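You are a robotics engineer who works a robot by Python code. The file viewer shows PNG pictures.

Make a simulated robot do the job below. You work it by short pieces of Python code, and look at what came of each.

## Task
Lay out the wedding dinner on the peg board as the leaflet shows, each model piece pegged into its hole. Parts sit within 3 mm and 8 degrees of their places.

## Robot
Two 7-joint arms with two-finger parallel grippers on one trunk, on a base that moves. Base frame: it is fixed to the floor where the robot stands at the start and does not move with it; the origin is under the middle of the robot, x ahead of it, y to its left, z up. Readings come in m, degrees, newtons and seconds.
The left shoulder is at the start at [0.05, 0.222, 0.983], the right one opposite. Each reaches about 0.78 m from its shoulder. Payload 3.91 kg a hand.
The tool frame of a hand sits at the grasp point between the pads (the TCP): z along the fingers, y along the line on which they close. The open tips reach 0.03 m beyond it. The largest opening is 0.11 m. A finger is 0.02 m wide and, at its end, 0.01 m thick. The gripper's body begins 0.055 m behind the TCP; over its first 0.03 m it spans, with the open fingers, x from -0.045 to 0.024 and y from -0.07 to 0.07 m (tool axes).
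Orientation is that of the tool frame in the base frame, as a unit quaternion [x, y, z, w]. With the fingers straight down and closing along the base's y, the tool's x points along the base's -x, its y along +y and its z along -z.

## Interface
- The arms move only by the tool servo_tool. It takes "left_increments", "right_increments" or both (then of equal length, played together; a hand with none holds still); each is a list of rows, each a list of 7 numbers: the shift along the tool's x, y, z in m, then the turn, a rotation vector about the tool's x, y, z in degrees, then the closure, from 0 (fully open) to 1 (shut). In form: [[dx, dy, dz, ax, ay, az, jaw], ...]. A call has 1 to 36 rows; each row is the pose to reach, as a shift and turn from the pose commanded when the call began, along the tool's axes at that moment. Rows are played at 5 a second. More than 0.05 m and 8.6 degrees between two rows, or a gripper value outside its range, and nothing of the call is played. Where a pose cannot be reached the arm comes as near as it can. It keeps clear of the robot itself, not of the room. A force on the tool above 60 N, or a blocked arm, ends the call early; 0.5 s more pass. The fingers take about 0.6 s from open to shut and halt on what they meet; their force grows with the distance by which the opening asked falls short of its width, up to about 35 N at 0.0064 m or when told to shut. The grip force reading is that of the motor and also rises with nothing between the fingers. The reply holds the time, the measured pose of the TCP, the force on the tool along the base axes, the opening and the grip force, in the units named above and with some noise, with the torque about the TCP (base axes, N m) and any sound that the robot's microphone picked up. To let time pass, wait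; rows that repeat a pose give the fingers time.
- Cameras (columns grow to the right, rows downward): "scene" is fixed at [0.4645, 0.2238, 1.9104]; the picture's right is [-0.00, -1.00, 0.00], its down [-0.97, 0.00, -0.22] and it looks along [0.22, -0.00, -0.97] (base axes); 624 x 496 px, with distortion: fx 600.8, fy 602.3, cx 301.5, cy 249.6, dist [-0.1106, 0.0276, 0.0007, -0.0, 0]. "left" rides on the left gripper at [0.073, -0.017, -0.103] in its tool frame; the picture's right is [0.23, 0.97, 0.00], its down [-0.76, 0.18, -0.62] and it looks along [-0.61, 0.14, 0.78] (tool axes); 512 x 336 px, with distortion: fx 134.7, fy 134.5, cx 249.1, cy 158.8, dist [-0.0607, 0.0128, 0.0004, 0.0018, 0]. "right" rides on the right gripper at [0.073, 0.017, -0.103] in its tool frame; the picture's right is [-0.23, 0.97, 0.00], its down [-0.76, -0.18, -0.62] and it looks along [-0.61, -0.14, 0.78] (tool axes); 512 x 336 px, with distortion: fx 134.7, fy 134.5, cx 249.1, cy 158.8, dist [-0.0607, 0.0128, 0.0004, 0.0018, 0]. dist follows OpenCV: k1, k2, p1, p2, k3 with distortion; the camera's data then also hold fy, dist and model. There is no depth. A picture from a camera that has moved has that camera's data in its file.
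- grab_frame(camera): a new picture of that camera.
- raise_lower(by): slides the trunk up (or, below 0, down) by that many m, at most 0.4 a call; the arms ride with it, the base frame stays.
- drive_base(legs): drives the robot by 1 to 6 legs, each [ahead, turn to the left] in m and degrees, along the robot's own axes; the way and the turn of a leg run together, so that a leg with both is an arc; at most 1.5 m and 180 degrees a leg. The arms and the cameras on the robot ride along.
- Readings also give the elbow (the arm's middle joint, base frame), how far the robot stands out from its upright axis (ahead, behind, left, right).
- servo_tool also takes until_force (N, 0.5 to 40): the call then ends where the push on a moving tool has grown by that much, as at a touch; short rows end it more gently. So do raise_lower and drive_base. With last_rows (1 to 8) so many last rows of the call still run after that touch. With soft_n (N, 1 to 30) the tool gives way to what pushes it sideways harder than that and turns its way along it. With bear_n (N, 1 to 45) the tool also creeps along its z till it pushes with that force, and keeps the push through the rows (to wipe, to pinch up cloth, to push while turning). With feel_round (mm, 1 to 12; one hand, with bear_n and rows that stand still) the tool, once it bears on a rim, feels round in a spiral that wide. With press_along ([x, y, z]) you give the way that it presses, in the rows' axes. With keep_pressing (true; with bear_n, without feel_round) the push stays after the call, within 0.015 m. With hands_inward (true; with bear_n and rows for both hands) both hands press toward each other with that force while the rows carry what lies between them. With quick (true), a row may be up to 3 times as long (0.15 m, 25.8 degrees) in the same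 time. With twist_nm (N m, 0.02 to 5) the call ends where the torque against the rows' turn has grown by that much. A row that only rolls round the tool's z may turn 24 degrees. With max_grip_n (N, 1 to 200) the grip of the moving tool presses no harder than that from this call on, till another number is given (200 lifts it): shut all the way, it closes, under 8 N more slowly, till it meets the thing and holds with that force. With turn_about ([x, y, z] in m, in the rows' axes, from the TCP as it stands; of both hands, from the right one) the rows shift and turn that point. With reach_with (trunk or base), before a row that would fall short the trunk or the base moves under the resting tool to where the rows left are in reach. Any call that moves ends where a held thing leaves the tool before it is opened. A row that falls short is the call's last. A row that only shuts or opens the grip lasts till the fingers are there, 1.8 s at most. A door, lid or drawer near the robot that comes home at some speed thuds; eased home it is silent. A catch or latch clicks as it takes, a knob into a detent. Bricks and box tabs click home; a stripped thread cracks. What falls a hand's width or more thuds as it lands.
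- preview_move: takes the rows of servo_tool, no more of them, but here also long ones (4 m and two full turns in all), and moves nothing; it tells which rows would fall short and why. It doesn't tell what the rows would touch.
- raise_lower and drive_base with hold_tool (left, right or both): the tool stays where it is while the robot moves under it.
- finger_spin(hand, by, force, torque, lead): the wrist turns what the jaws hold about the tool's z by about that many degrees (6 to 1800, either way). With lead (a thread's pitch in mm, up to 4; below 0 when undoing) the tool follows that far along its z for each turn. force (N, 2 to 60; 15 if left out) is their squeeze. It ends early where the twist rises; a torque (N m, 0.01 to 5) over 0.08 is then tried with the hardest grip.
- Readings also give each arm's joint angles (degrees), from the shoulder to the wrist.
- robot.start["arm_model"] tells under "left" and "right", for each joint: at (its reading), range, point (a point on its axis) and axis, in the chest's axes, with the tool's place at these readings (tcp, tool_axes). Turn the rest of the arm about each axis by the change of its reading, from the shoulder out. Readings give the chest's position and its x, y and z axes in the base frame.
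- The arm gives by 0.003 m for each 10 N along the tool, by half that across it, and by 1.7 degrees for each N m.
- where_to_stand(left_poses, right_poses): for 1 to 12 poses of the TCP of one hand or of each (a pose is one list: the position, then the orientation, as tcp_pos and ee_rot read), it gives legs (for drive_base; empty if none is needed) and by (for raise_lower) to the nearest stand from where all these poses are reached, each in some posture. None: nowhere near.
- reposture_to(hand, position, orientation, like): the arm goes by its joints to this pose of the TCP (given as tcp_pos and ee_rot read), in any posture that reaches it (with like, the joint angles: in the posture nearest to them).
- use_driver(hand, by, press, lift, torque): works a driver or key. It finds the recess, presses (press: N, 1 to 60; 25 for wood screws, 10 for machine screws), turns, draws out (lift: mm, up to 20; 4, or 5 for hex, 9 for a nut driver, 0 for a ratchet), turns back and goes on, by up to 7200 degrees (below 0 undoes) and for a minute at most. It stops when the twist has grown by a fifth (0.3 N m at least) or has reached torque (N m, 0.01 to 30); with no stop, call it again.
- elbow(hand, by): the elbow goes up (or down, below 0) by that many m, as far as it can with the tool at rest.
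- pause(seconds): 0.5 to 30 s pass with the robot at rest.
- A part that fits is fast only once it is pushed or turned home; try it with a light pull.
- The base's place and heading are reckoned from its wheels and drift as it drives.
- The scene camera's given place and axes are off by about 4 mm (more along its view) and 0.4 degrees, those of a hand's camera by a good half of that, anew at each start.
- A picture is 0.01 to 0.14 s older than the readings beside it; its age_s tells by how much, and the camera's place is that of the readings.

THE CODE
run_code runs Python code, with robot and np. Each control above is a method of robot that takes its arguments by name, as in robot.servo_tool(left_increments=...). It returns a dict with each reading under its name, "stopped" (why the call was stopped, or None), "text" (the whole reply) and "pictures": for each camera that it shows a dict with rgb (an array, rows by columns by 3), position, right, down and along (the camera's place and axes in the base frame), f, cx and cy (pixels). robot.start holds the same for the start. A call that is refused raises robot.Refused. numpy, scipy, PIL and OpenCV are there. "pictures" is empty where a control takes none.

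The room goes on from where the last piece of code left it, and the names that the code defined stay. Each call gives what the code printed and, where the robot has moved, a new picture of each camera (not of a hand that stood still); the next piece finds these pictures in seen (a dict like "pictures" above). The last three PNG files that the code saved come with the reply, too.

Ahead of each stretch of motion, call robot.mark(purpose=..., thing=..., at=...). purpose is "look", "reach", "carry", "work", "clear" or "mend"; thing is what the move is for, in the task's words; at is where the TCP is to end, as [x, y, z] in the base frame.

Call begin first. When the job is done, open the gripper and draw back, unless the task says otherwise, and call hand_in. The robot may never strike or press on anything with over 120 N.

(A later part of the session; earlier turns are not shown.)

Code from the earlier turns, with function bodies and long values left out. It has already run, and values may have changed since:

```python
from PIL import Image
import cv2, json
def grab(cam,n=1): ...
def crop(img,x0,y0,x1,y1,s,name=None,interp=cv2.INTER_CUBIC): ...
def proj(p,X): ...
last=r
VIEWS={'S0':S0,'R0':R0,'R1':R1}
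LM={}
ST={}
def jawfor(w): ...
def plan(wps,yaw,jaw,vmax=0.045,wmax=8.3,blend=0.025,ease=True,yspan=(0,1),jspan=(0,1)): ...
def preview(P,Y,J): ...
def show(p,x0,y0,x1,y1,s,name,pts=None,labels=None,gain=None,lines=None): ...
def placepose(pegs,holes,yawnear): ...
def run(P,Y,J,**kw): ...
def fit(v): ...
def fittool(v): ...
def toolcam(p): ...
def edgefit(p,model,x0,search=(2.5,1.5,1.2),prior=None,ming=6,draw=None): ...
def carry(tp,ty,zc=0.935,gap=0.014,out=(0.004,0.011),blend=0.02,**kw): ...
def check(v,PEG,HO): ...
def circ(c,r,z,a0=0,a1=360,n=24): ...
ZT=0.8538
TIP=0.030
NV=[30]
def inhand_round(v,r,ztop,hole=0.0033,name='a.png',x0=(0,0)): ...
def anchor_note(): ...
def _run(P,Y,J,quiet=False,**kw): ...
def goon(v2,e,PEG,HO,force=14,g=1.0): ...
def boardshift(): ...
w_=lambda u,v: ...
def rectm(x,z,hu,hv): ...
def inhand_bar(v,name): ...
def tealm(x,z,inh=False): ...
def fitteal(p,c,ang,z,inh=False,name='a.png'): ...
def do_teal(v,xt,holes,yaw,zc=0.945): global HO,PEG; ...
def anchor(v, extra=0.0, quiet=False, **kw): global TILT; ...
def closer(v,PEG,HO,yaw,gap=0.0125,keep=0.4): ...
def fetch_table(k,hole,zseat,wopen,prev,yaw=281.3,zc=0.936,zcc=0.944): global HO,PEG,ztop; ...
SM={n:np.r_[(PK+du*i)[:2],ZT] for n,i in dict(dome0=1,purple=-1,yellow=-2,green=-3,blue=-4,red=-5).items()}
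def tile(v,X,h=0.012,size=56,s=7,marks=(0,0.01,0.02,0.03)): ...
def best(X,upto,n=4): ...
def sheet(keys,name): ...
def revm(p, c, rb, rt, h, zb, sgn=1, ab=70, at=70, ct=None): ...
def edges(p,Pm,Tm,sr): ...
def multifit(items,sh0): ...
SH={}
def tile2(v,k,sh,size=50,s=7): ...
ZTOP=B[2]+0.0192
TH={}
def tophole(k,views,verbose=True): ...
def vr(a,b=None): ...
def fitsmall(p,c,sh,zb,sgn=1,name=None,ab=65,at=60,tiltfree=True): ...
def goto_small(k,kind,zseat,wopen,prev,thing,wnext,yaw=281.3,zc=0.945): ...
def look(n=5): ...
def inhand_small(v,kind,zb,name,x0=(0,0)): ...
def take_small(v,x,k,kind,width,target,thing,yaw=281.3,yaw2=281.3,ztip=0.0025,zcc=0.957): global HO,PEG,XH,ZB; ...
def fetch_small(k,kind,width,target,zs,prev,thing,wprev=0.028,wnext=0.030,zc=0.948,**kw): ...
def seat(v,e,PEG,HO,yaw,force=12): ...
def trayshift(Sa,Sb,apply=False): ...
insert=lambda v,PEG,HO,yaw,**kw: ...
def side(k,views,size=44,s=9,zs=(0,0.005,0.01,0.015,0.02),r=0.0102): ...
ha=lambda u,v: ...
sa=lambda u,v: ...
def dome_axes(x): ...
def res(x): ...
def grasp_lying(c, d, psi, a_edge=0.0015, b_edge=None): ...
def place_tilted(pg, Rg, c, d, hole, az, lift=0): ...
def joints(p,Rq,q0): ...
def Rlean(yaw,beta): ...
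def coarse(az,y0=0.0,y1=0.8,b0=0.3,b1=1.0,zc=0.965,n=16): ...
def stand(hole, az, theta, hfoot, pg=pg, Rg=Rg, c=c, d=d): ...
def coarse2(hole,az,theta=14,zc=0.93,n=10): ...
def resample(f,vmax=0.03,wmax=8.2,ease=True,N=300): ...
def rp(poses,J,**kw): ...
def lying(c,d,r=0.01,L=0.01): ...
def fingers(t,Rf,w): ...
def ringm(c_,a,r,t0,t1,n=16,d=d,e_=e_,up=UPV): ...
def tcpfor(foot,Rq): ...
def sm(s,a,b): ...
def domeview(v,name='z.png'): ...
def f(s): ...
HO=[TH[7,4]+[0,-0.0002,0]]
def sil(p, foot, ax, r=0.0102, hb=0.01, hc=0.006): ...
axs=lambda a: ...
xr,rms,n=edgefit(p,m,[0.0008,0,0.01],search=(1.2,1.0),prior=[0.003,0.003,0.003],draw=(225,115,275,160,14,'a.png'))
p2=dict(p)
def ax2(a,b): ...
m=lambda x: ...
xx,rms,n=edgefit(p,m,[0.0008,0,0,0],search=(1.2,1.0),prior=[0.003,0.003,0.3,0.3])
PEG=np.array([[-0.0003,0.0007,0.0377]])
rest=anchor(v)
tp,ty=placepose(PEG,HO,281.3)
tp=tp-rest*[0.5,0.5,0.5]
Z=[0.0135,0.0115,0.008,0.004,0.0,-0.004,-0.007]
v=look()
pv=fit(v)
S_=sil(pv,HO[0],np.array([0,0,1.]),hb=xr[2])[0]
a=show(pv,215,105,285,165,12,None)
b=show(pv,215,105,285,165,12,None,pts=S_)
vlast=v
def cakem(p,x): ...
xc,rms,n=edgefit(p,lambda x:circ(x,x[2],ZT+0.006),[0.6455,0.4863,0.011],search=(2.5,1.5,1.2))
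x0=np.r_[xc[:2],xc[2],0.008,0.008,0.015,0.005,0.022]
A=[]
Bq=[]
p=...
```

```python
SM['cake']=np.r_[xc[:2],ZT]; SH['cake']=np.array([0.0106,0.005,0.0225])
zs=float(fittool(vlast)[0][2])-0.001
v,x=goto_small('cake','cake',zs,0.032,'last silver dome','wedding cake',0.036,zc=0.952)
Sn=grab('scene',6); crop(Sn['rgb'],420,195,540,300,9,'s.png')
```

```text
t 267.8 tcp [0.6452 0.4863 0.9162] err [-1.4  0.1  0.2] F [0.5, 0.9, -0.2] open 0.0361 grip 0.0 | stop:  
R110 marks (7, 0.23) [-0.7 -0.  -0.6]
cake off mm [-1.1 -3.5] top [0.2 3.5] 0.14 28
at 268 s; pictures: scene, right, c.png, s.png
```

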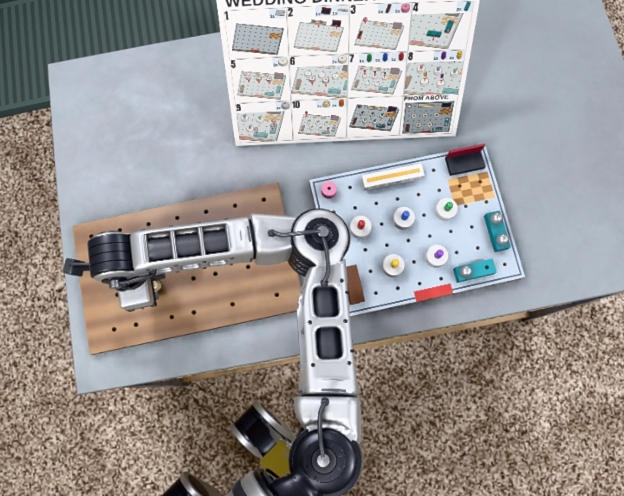

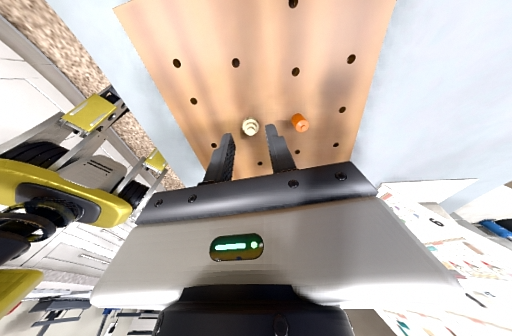

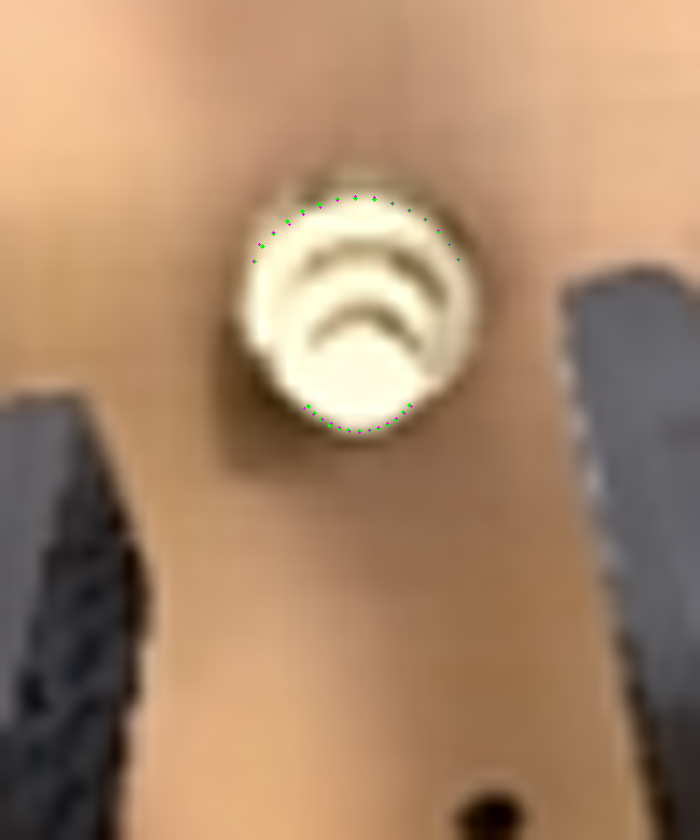

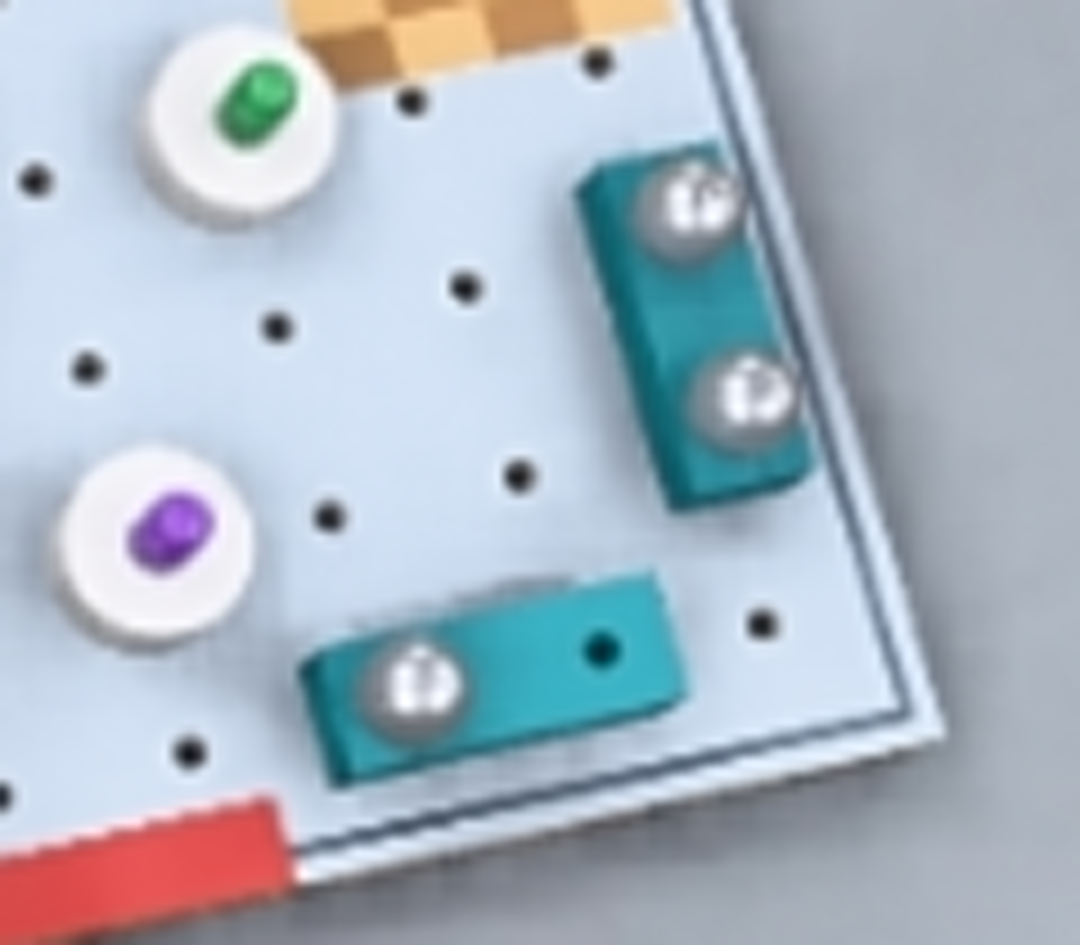

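```python
def cakemodel(p,c_,zb,sgn=1,tl=(0,0),ab=55):
    a=np.degrees(np.arctan2(*(p['position'][:2]-np.array(c_[:2]))[::-1])); tl=np.array(tl); c_=np.array(c_[:2])
    A=circ(c_+tl*0.0085/0.0225,0.0106,zb+sgn*0.0085,a-ab,a+ab,15); Bc=circ(c_+tl,0.0051,zb+sgn*0.0225,a+180-65,a+180+65,13)
    return np.vstack([A[0],Bc[0]]),np.vstack([A[1],Bc[1]])
def fitcake(p,c_,zb,sgn,name=None,ts=0.0002):
    return edgefit(p,lambda x:cakemodel(p,x[:2],zb,sgn,x[2:]),[c_[0],c_[1],0,0],search=(1.8,1.2,1.0),prior=[0.01,0.01,ts,ts],draw=(225,110,275,160,14,name) if name else None)
x,rms,n=fitcake(fit(v),SM['cake'],ZT,1,'c.png'); print('cake off',((x[:2]-SM['cake'][:2])*1e3).round(1),x[2:]*1e3,rms,n); assert np.linalg.norm(x[:2]-SM['cake'][:2])<0.0022
cxy=0.5*x[:2]+0.5*SM['cake'][:2]
rest=anchor(v); tgt=np.r_[cxy-0.3*rest[:2],ZT+TIP+0.0012-0.3*rest[2]]; z0=ST['p'][2]-tgt[2]
robot.mark(purpose='reach',thing='wedding cake',at=tgt.tolist())
run([tgt+[0,0,z0*f_] for f_ in(0.7,0.3,0.08,0)],[281.3]*4,[ST['jaw']]*3+[jawfor(0.032)])
v=look(); t,Rf=fittool(v); x,rms,n=fitcake(fit(v),SM['cake'],ZT,1,'a.png'); print('tip - cake mm',((t+Rf@[0,0,TIP]-np.r_[x[:2],ZT])*1e3).round(1),'cake off',((x[:2]-SM['cake'][:2])*1e3).round(1),rms)
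```

```text
cake off [-1.1 -0.2] [0.03230949 0.28962113] 0.1684653950341661 28
  off mm [-2.3  0.  -0.3] turn [ 0.19  0.27 -0.07] -> taken [-1.4  0.  -0.2]
t 269.2 tcp [0.6471 0.4862 0.8833] err [ 0.7  0.2 -1.7] F [0.8, 0.1, -1.1] open 0.0326 grip 0.0 | stop:  
R111 marks (5, 0.19) [-1.1 -0.3  0.7]
tip - cake mm [-0.   0.7  0.3] cake off [-0.9 -0.9] 0.12475340260775454
at 269 s; pictures: scene, right, c.png, a.png
```

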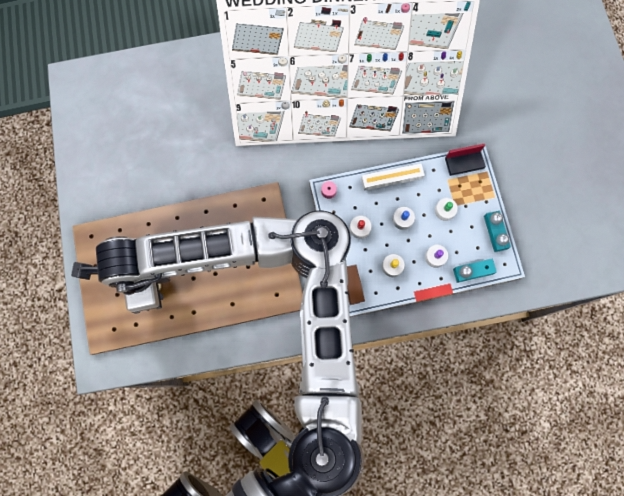

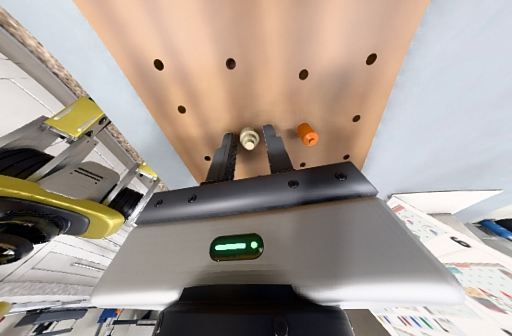

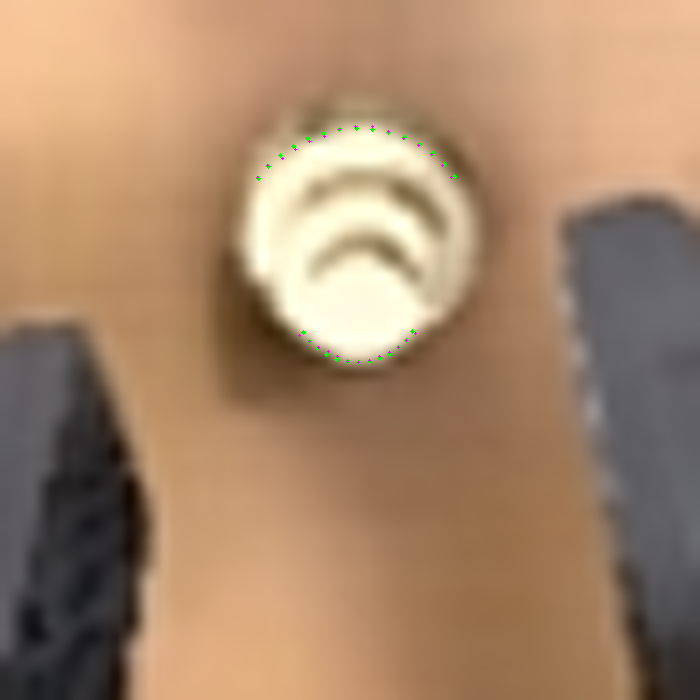

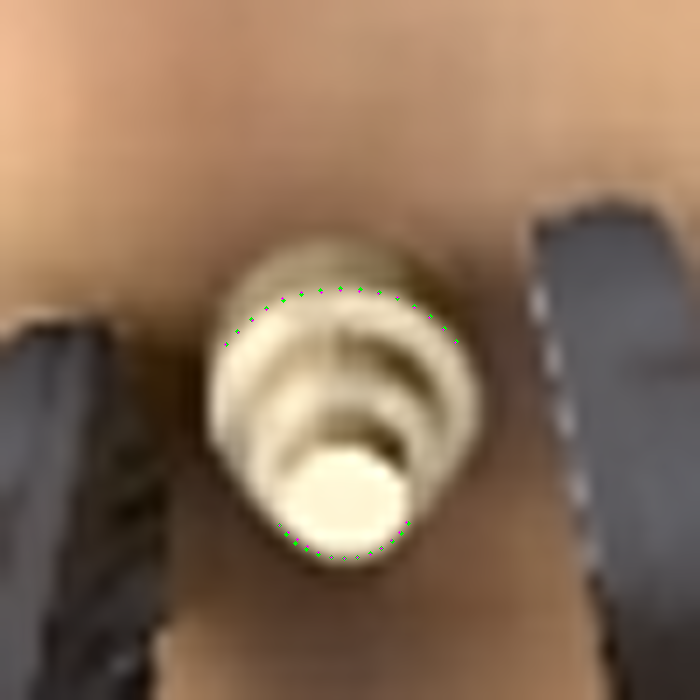

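```python
p0=ST['p']+[0,0,0.0003]
run([p0]*2,[281.3]*2,[jawfor(0.022),jawfor(0.008)],max_grip_n=18)
v=look(); ZB=fittool(v)[0][2]-ZT
XH,rms,n=fitcake(toolcam(VIEWS[v]),[0,0],ZB,-1,'a.png',ts=0.001); print('in hand',(XH*1e3).round(2),rms,n,'zb',ZB); vgr=v
```

```text
t 270.2 tcp [0.6465 0.486  0.8865] err [0.2 0.  1.1] F [-0.4, -0.5, 0.3] open 0.0199 grip 16.6 | stop:  
R112 marks (6, 0.26) [-0.8 -0.4 -1.3]
in hand [-1.09 -0.2   2.    0.53] 0.23024785563868616 27 zb 0.031328951288177365
at 270 s; pictures: scene, right, a.png
```

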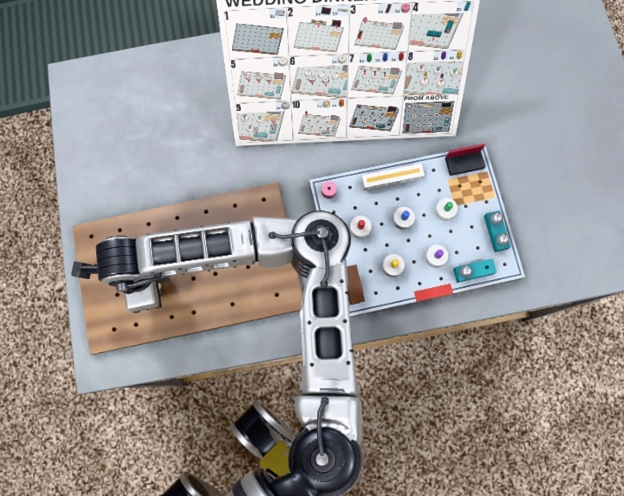

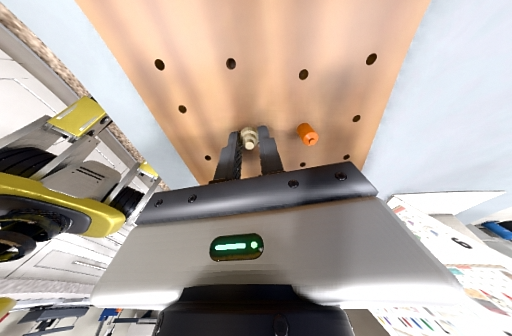

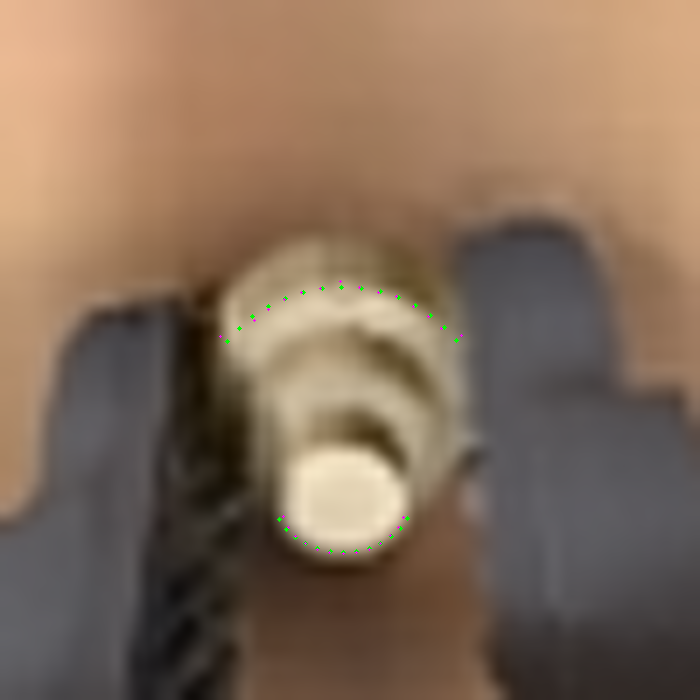

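```python
XH0,rms,n=fitcake(toolcam(VIEWS[v]),[0,0],ZB,-1,None,ts=0.0001); print('in hand, upright',(XH0*1e3).round(2),rms)
t,Rf=fittool(v); print('by map',(Rf.T@(np.r_[0.6457,0.4856,ZT]-t)*1e3).round(2))
PEG=np.array([[XH0[0],0.0001,ZB]]); anchor(v); HO=[TH[0,0]]; tp,ty=placepose(PEG,HO,281.3)
robot.mark(purpose='carry',thing='wedding cake',at=tp.tolist())
r=carry(tp,ty,zc=0.945,gap=0.016); assert r is not None
print(last['stopped'],last['right_joint angles'])
v=look(); x2,rms,n=fitcake(toolcam(VIEWS[v]),XH0[:2],ZB,-1,'b.png',ts=0.001); print('in hand',(x2*1e3).round(2),rms,n); e=check(v,PEG,HO)
pv=fit(v); ls=[circ(HO[0],0.0035,ZTOP,0,359.9)[0],circ(HO[0],0.015,ZTOP,0,359.9)[0]]
a=show(pv,215,100,285,165,10,None); b=show(pv,215,100,285,165,10,None,lines=ls); Image.fromarray(np.hstack([a,b])).save('z.png')
```

```text
in hand, upright [-0.68  0.13  1.39  0.05] 0.2845971408225918
by map [-0.22  0.11 31.33]
  off mm [-0.7 -0.4 -0.2] turn [ 0.29  0.18 -0.14] -> taken [-0.3 -0.1 -0.1]
t 273.3 tcp [0.8177 0.1737 0.9244] err [2.  1.1 0.2] F [-0.1, -0.1, 0.2] open 0.0199 grip 16.8 | stop:  
None [74.5, 90.4, -70.7, 89.1, -90.0, 93.9, -58.4]
R113 marks (7, 0.25) [-0.8 -0.3 -0.5]
in hand [-0.75 -1.25  0.36  2.57] 0.39462694746245236 27
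peg - hole mm [[1.21, 0.54, 15.77]] view fit [-0.81 -0.29 -0.54]
at 273 s; pictures: scene, right, b.png, z.png
```

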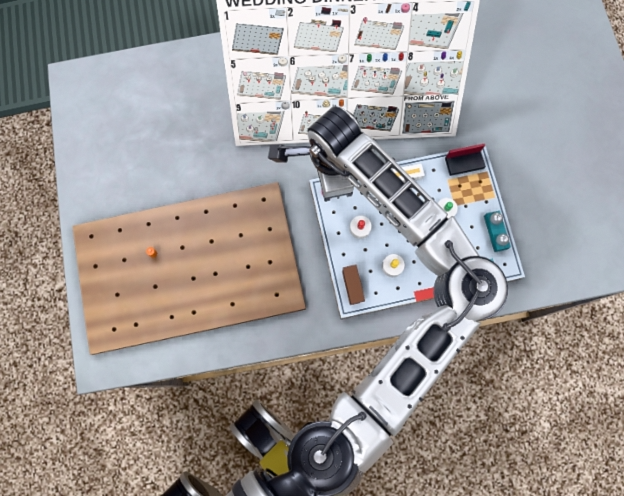

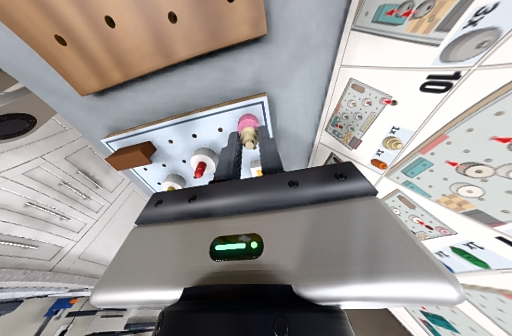

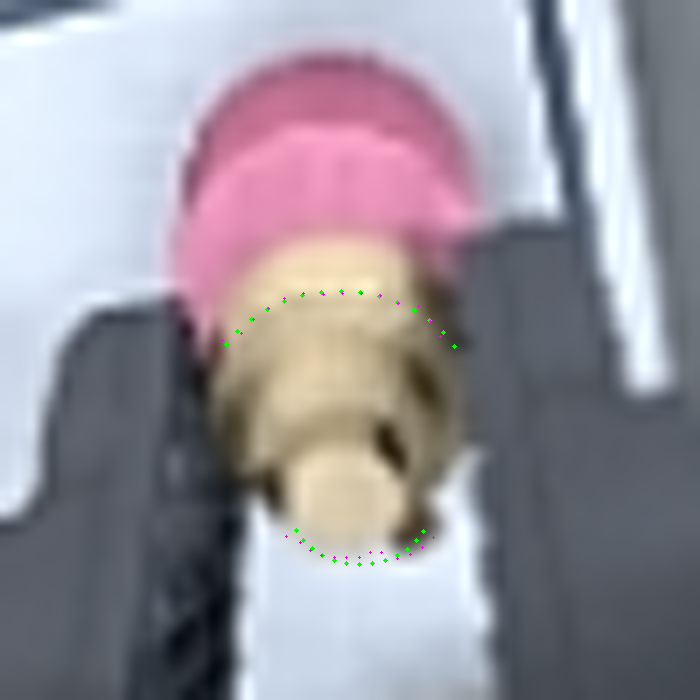

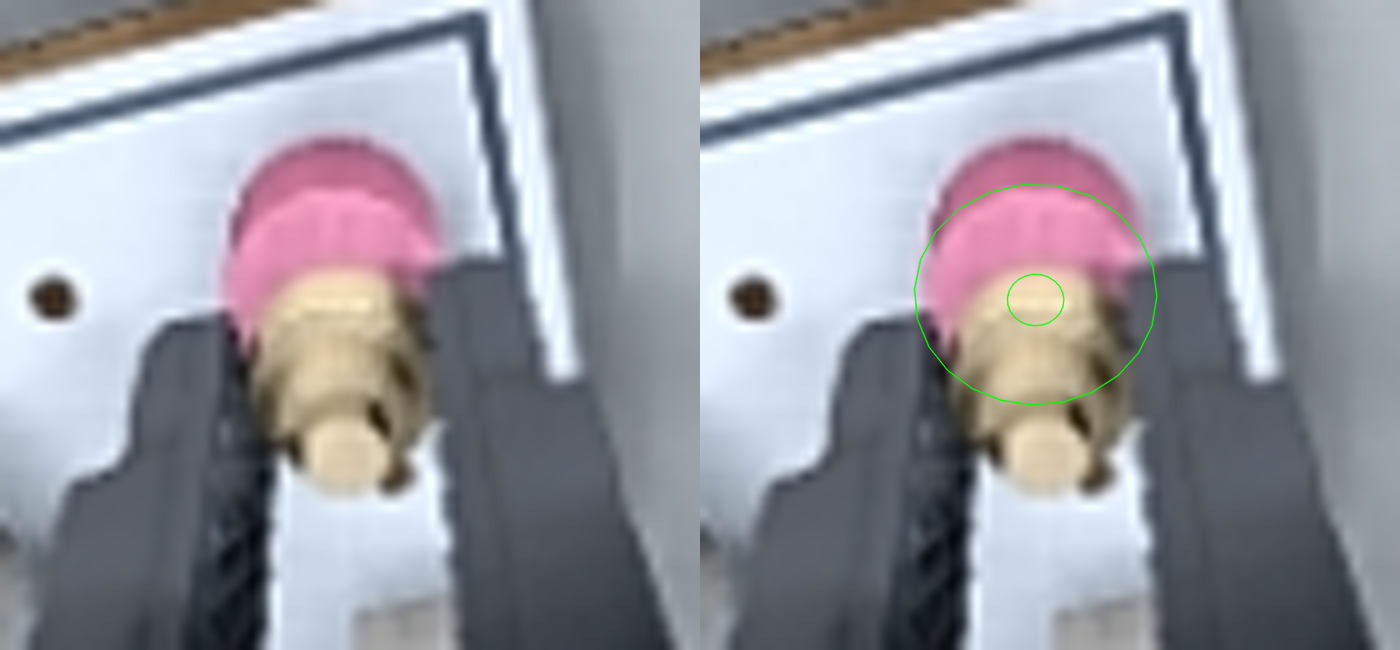

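```python
PEG[0,0]=-0.0003; e=check(v,PEG,HO)
zs=seat(v,e,PEG,HO,281.3,force=9); print(zs)
v='R%d'%NV[0]; x2,rms,n=fitcake(toolcam(VIEWS[v]),XH0[:2],ZB,-1,'b.png',ts=0.001); print('in hand',(x2*1e3).round(2),rms,n)
```

```text
peg - hole mm [[1.14, 0.9, 15.77]] view fit [-0.81 -0.29 -0.54]
  off mm [ 1.2  0.6 -0.2] turn [-0.18 -0.04  0.  ] -> taken [ 0.6  0.3 -0.1]
t 274.7 tcp [0.8161 0.1721 0.9071] err [0.6 0.  3.9] F [-1.3, -1.6, 7.4] open 0.0199 grip 16.4 | stop:  
R114 marks (6, 0.07) [-0.6  0.3  0.2]
peg - hole mm [[-0.41, 0.21, -0.96]] view fit [-0.63  0.29  0.22]
0.9072688945040774
in hand [-0.88 -2.5   1.22  2.61] 0.3094790098695483 27
at 275 s; pictures: scene, right, b.png
```

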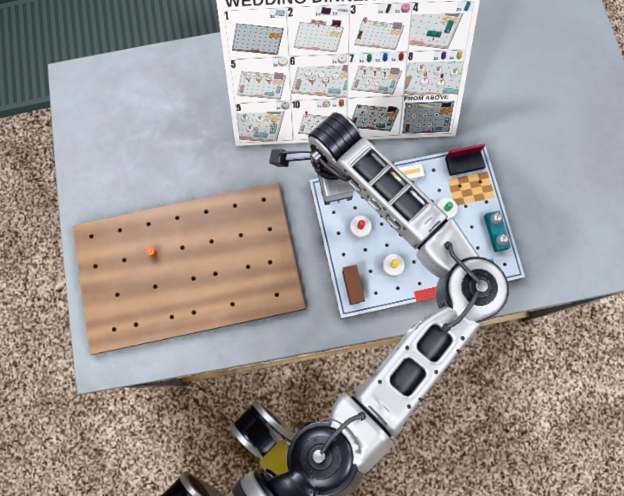

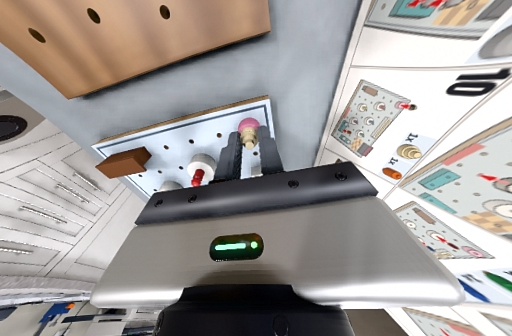

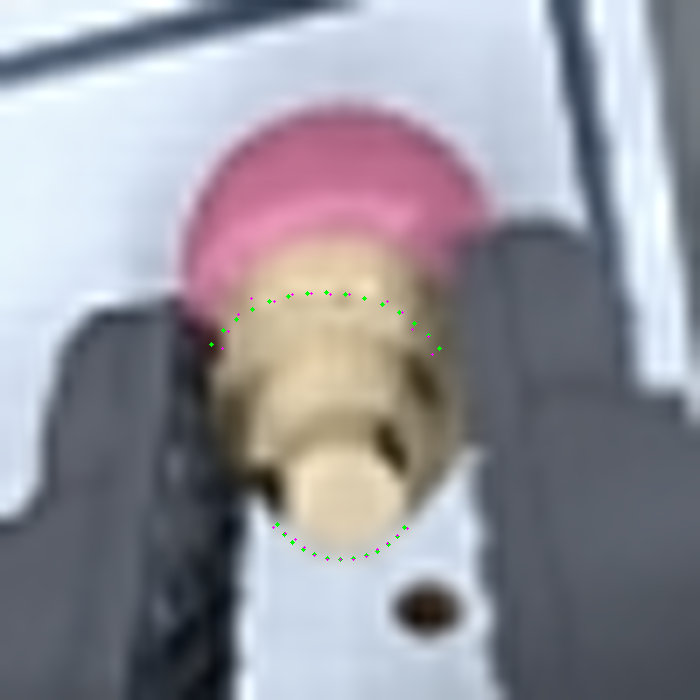

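```python
LM['h_cake']=np.array([0.6457,0.4857,ZT])
v,x=goto_small('orange','urn',zs,0.032,'wedding cake','orange urn',0.030,zc=0.952)
```

```text
t 278.2 tcp [0.7058 0.4921 0.9151] err [-0.5 -0.1 -0.9] F [0.1, 0.2, -0.5] open 0.0307 grip 0.1 | stop:  
R115 marks (9, 0.18) [ 0.   0.1 -0.1]
orange off mm [-0.4 -0.4] top [0.  0.8] 0.2 28
at 278 s; pictures: scene, right, c.png
```

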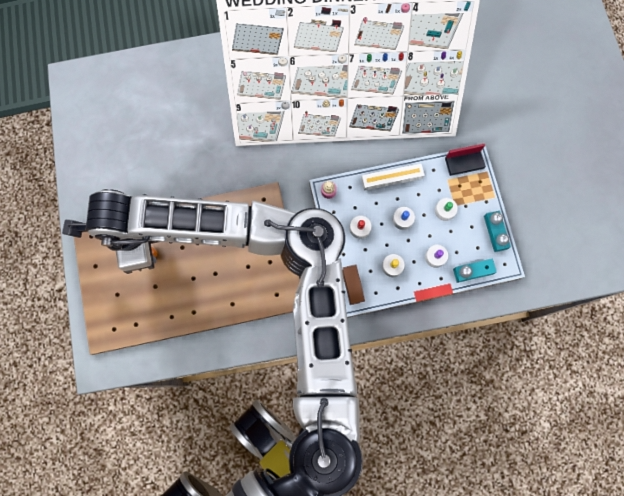

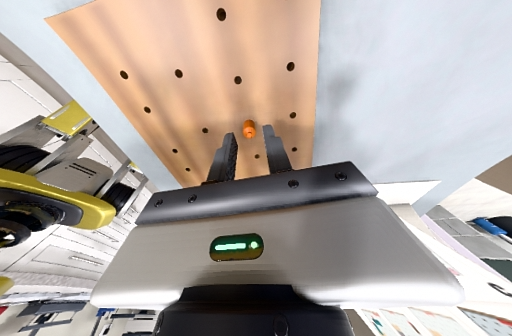

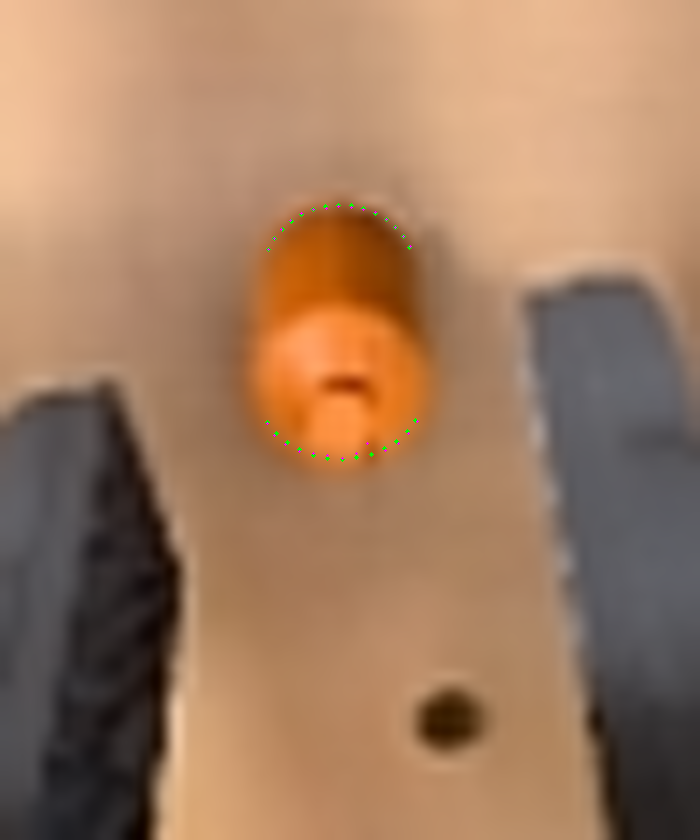

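```python
old=TH[6,5].copy()
for vv in('R108','R109'):
    p=fit(vv); xx,rms,n=edgefit(p,lambda x:circ(x,x[2],ZTOP),[old[0],old[1],0.0033],search=(2.2,1.2),ming=12,prior=[0.01,0.01,0.001]); print(vv,((xx[:2]-old[:2])*1e3).round(2),round(xx[2]*1e3,2),round(rms,2),n)
assert np.linalg.norm(x[:2]-SM['orange'][:2])<0.0025
v,e=take_small(v,x,'orange','urn',0.0146,TH[6,5],'orange urn',ztip=0.003,zcc=0.96)
t,Rf=fittool(v); pv=fit(v); foot=t+Rf@PEG[0]
ls=[circ(foot,0.0073,foot[2]+a,0,359.9)[0] for a in(0,0.023)]+[circ(HO[0],0.0035,ZTOP,0,359.9)[0]]+[circ(TH[5,5],0.0102,ZTOP+a,0,359.9)[0] for a in(0,0.01)]
a=show(pv,215,75,285,170,10,None); b=show(pv,215,75,285,170,10,None,lines=ls); Image.fromarray(np.hstack([a,b])).save('z.png')
```

```text
R108 [-0.16  0.07] 3.18 0.06 24
R109 [-1.05 -0.49] 2.98 0.24 24
  off mm [-0.5  0.1 -1. ] turn [ 0.19 -0.26 -0.16] -> taken [-0.2  0.  -0.5]
t 280.6 tcp [0.7062 0.4922 0.8887] err [0.1 0.3 1.7] F [-0.5, 0.2, 0.1] open 0.0138 grip 17.5 | stop:  
R116 marks (8, 0.17) [ 0.1 -0.8 -0.7]
in hand mm [0.4  0.05 0.72 0.08] 0.3 26
zb 0.034
  off mm [ 0.3 -0.4  0.9] turn [ 0.17 -0.28 -0.14] -> taken [ 0.1 -0.1  0.3]
t 284.9 tcp [ 0.6683 -0.1032  0.9268] err [ 2.4 -0.3 -0.1] F [0.3, 0.4, 0.4] open 0.0138 grip 18.1 | stop:  
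R117 marks (11, 0.12) [-0.6  0.1 -0.5]
in hand mm [ 0.33 -0.23  0.23  0.36] 0.18 28
peg - hole mm [[1.28, -0.39, 15.42]] view fit [-0.65  0.08 -0.47]
at 285 s; pictures: scene, right, a.png, b.png, z.png
```

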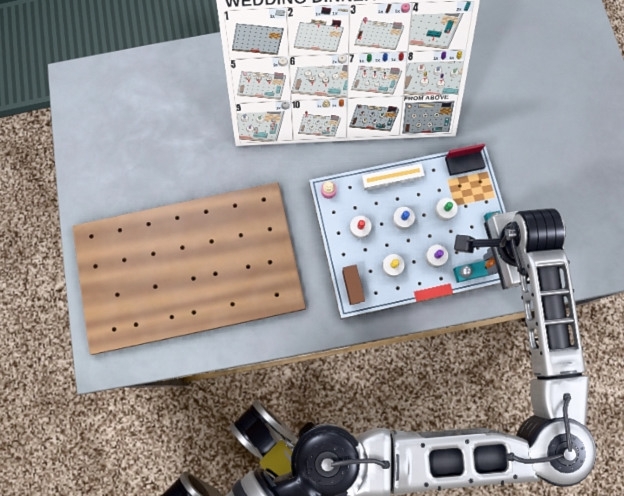

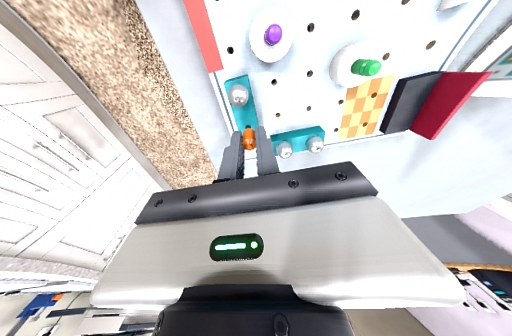

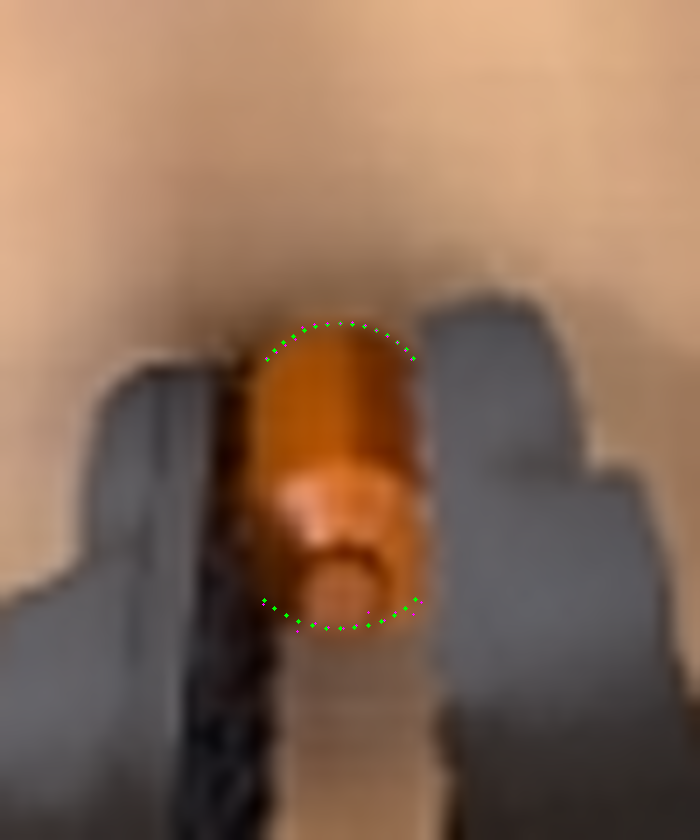

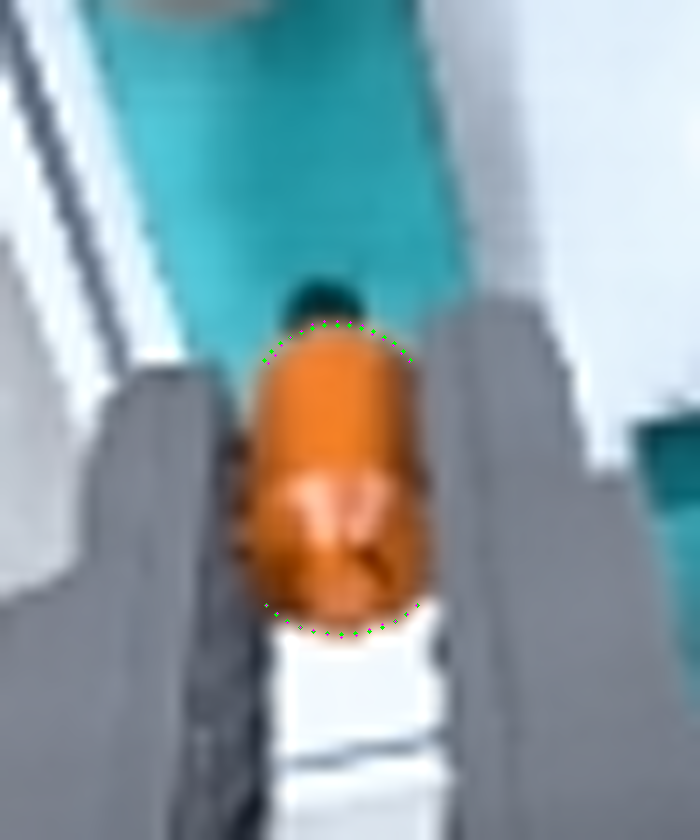

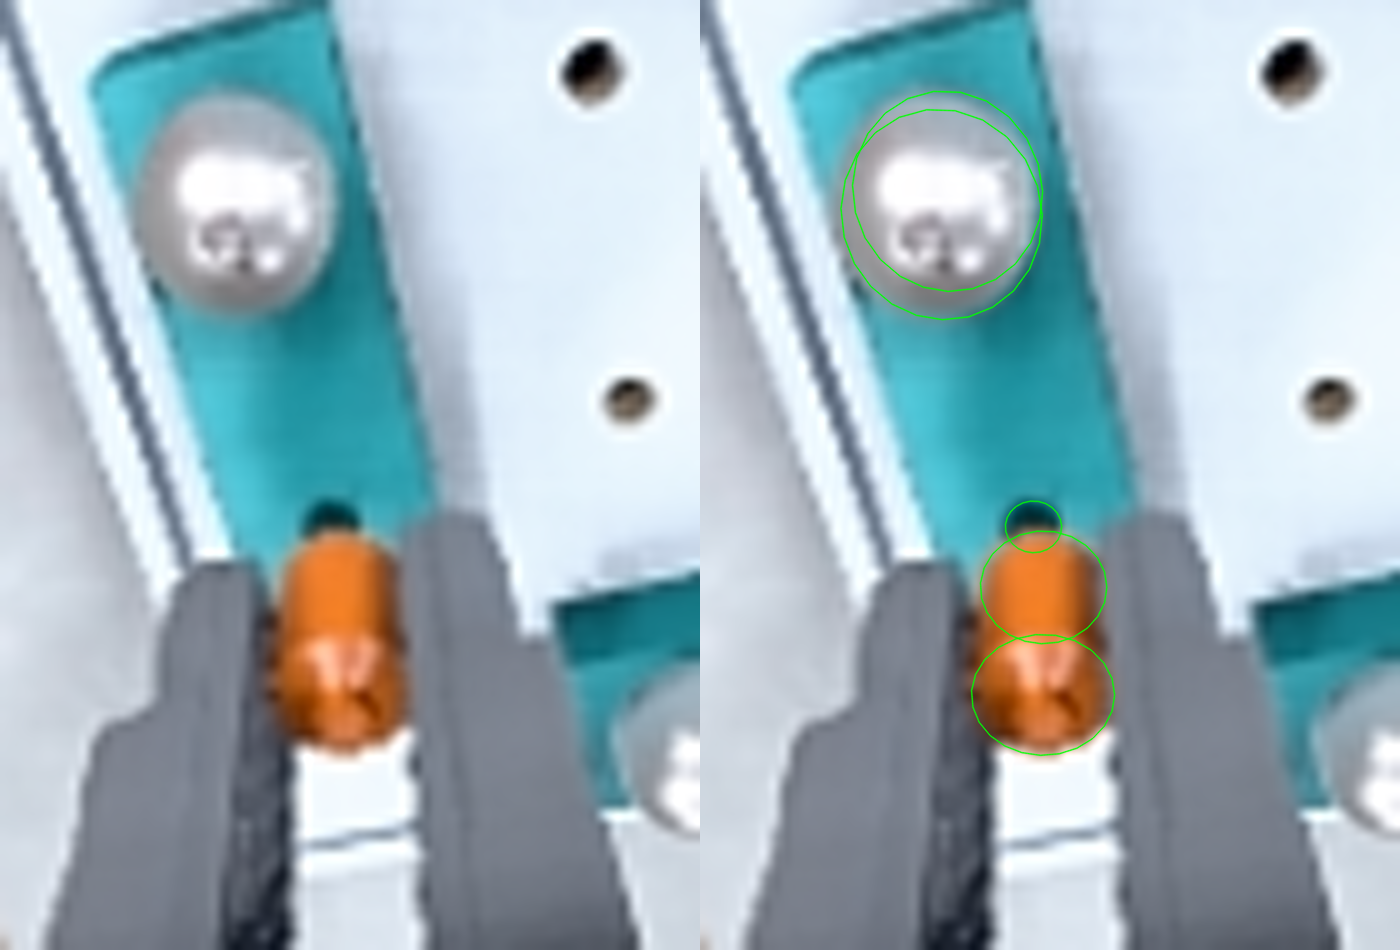

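```python
HO=[TH[6,5]+[-0.0002,0,0]]; e=check(v,PEG,HO)
zs=seat(v,e,PEG,HO,281.3,force=9); print(zs)
v='R%d'%NV[0]; x2=inhand_small(v,'urn',ZB,'b.png',XH[:2])
```

```text
peg - hole mm [[1.48, -0.39, 15.42]] view fit [-0.65  0.08 -0.47]
  off mm [ 1.4 -0.2 -0.6] turn [-0.31  0.27 -0.01] -> taken [ 0.9 -0.1 -0.3]
t 286.9 tcp [ 0.6667 -0.1028  0.9104] err [1.2 0.1 4.5] F [0.4, 0.1, 2.9] open 0.0138 grip 16.9 | stop: stopped in row 6 (right hand): the force on the tool changed by as much as was asked; the  
R118 marks (11, 0.16) [-0.4  0.7 -0.2]
peg - hole mm [[0.13, 0.79, -0.69]] view fit [-0.39  0.68 -0.17]
0.9102284543931296
in hand mm [ 0.1  -0.08  0.42  0.22] 0.08 28
at 287 s; pictures: scene, right, b.png
```

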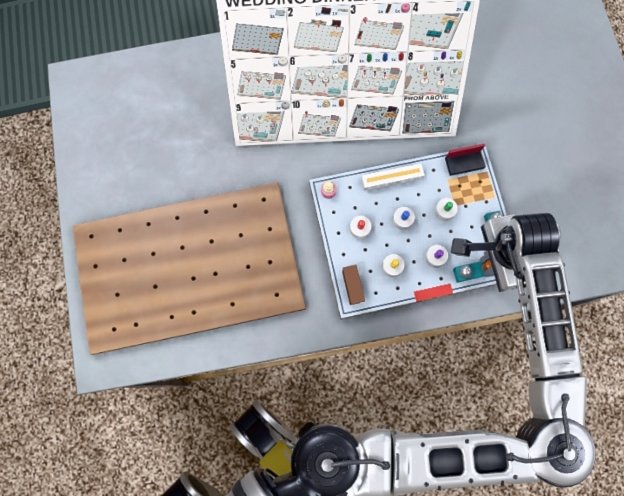

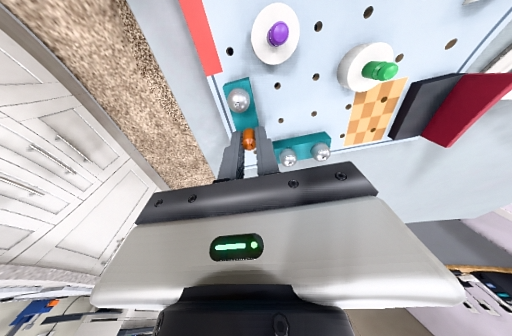

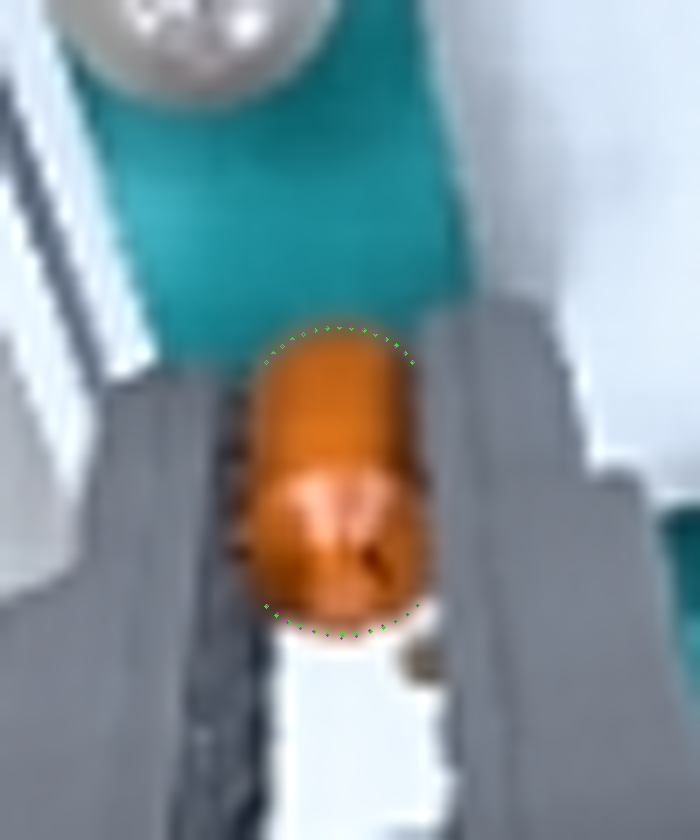

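```python
p0=np.r_[ST['p'][:2],zs]; end=np.array([0.665,-0.155,1.03]); jo=jawfor(0.028)
keep=dict(ST); ST['p']=p0; ST['jaw']=jo
P,Y,J=plan([np.r_[p0[:2],0.975],end],281.3,0.0,blend=0.02,jspan=(0.45,1.0)); ST.update(keep)
P=np.vstack([[p0,p0],P]); Y=np.r_[[ST['yaw']]*2,Y]; J=np.r_[[jo]*2,J]
txt=preview(P,Y,J); print(txt,P.round(3),J.round(2)); assert 'every row' in txt
robot.mark(purpose='clear',thing='orange urn',at=end.tolist())
run(P,Y,J); print(last['right_joint angles'])
v=look(8); vend=v
Sn=grab('scene',12); crop(Sn['rgb'],300,135,535,325,6,'s.png',interp=cv2.INTER_LANCZOS4)
crop(VIEWS[v]['rgb'],150,0,450,200,5,'r.png',interp=cv2.INTER_LANCZOS4)
```

```text
every row is in reach [[ 0.666 -0.103  0.91 ]
 [ 0.666 -0.103  0.91 ]
 [ 0.666 -0.103  0.931]
 [ 0.665 -0.107  0.971]
 [ 0.665 -0.131  1.005]
 [ 0.665 -0.148  1.023]
 [ 0.665 -0.155  1.03 ]] [0.75 0.75 0.75 0.75 0.34 0.1  0.  ]
t 289.0 tcp [ 0.6636 -0.1537  1.0305] err [-1.4  1.3  0.5] F [0.5, -0.3, 0.9] open 0.1095 grip 0.0 | stop:  
[77.6, 135.1, -67.1, 81.1, -83.3, 104.9, -108.6]
R119 marks (10, 0.27) [ 0.1 -0.3 -0.1]
at 289 s; pictures: scene, right, s.png, r.png
```

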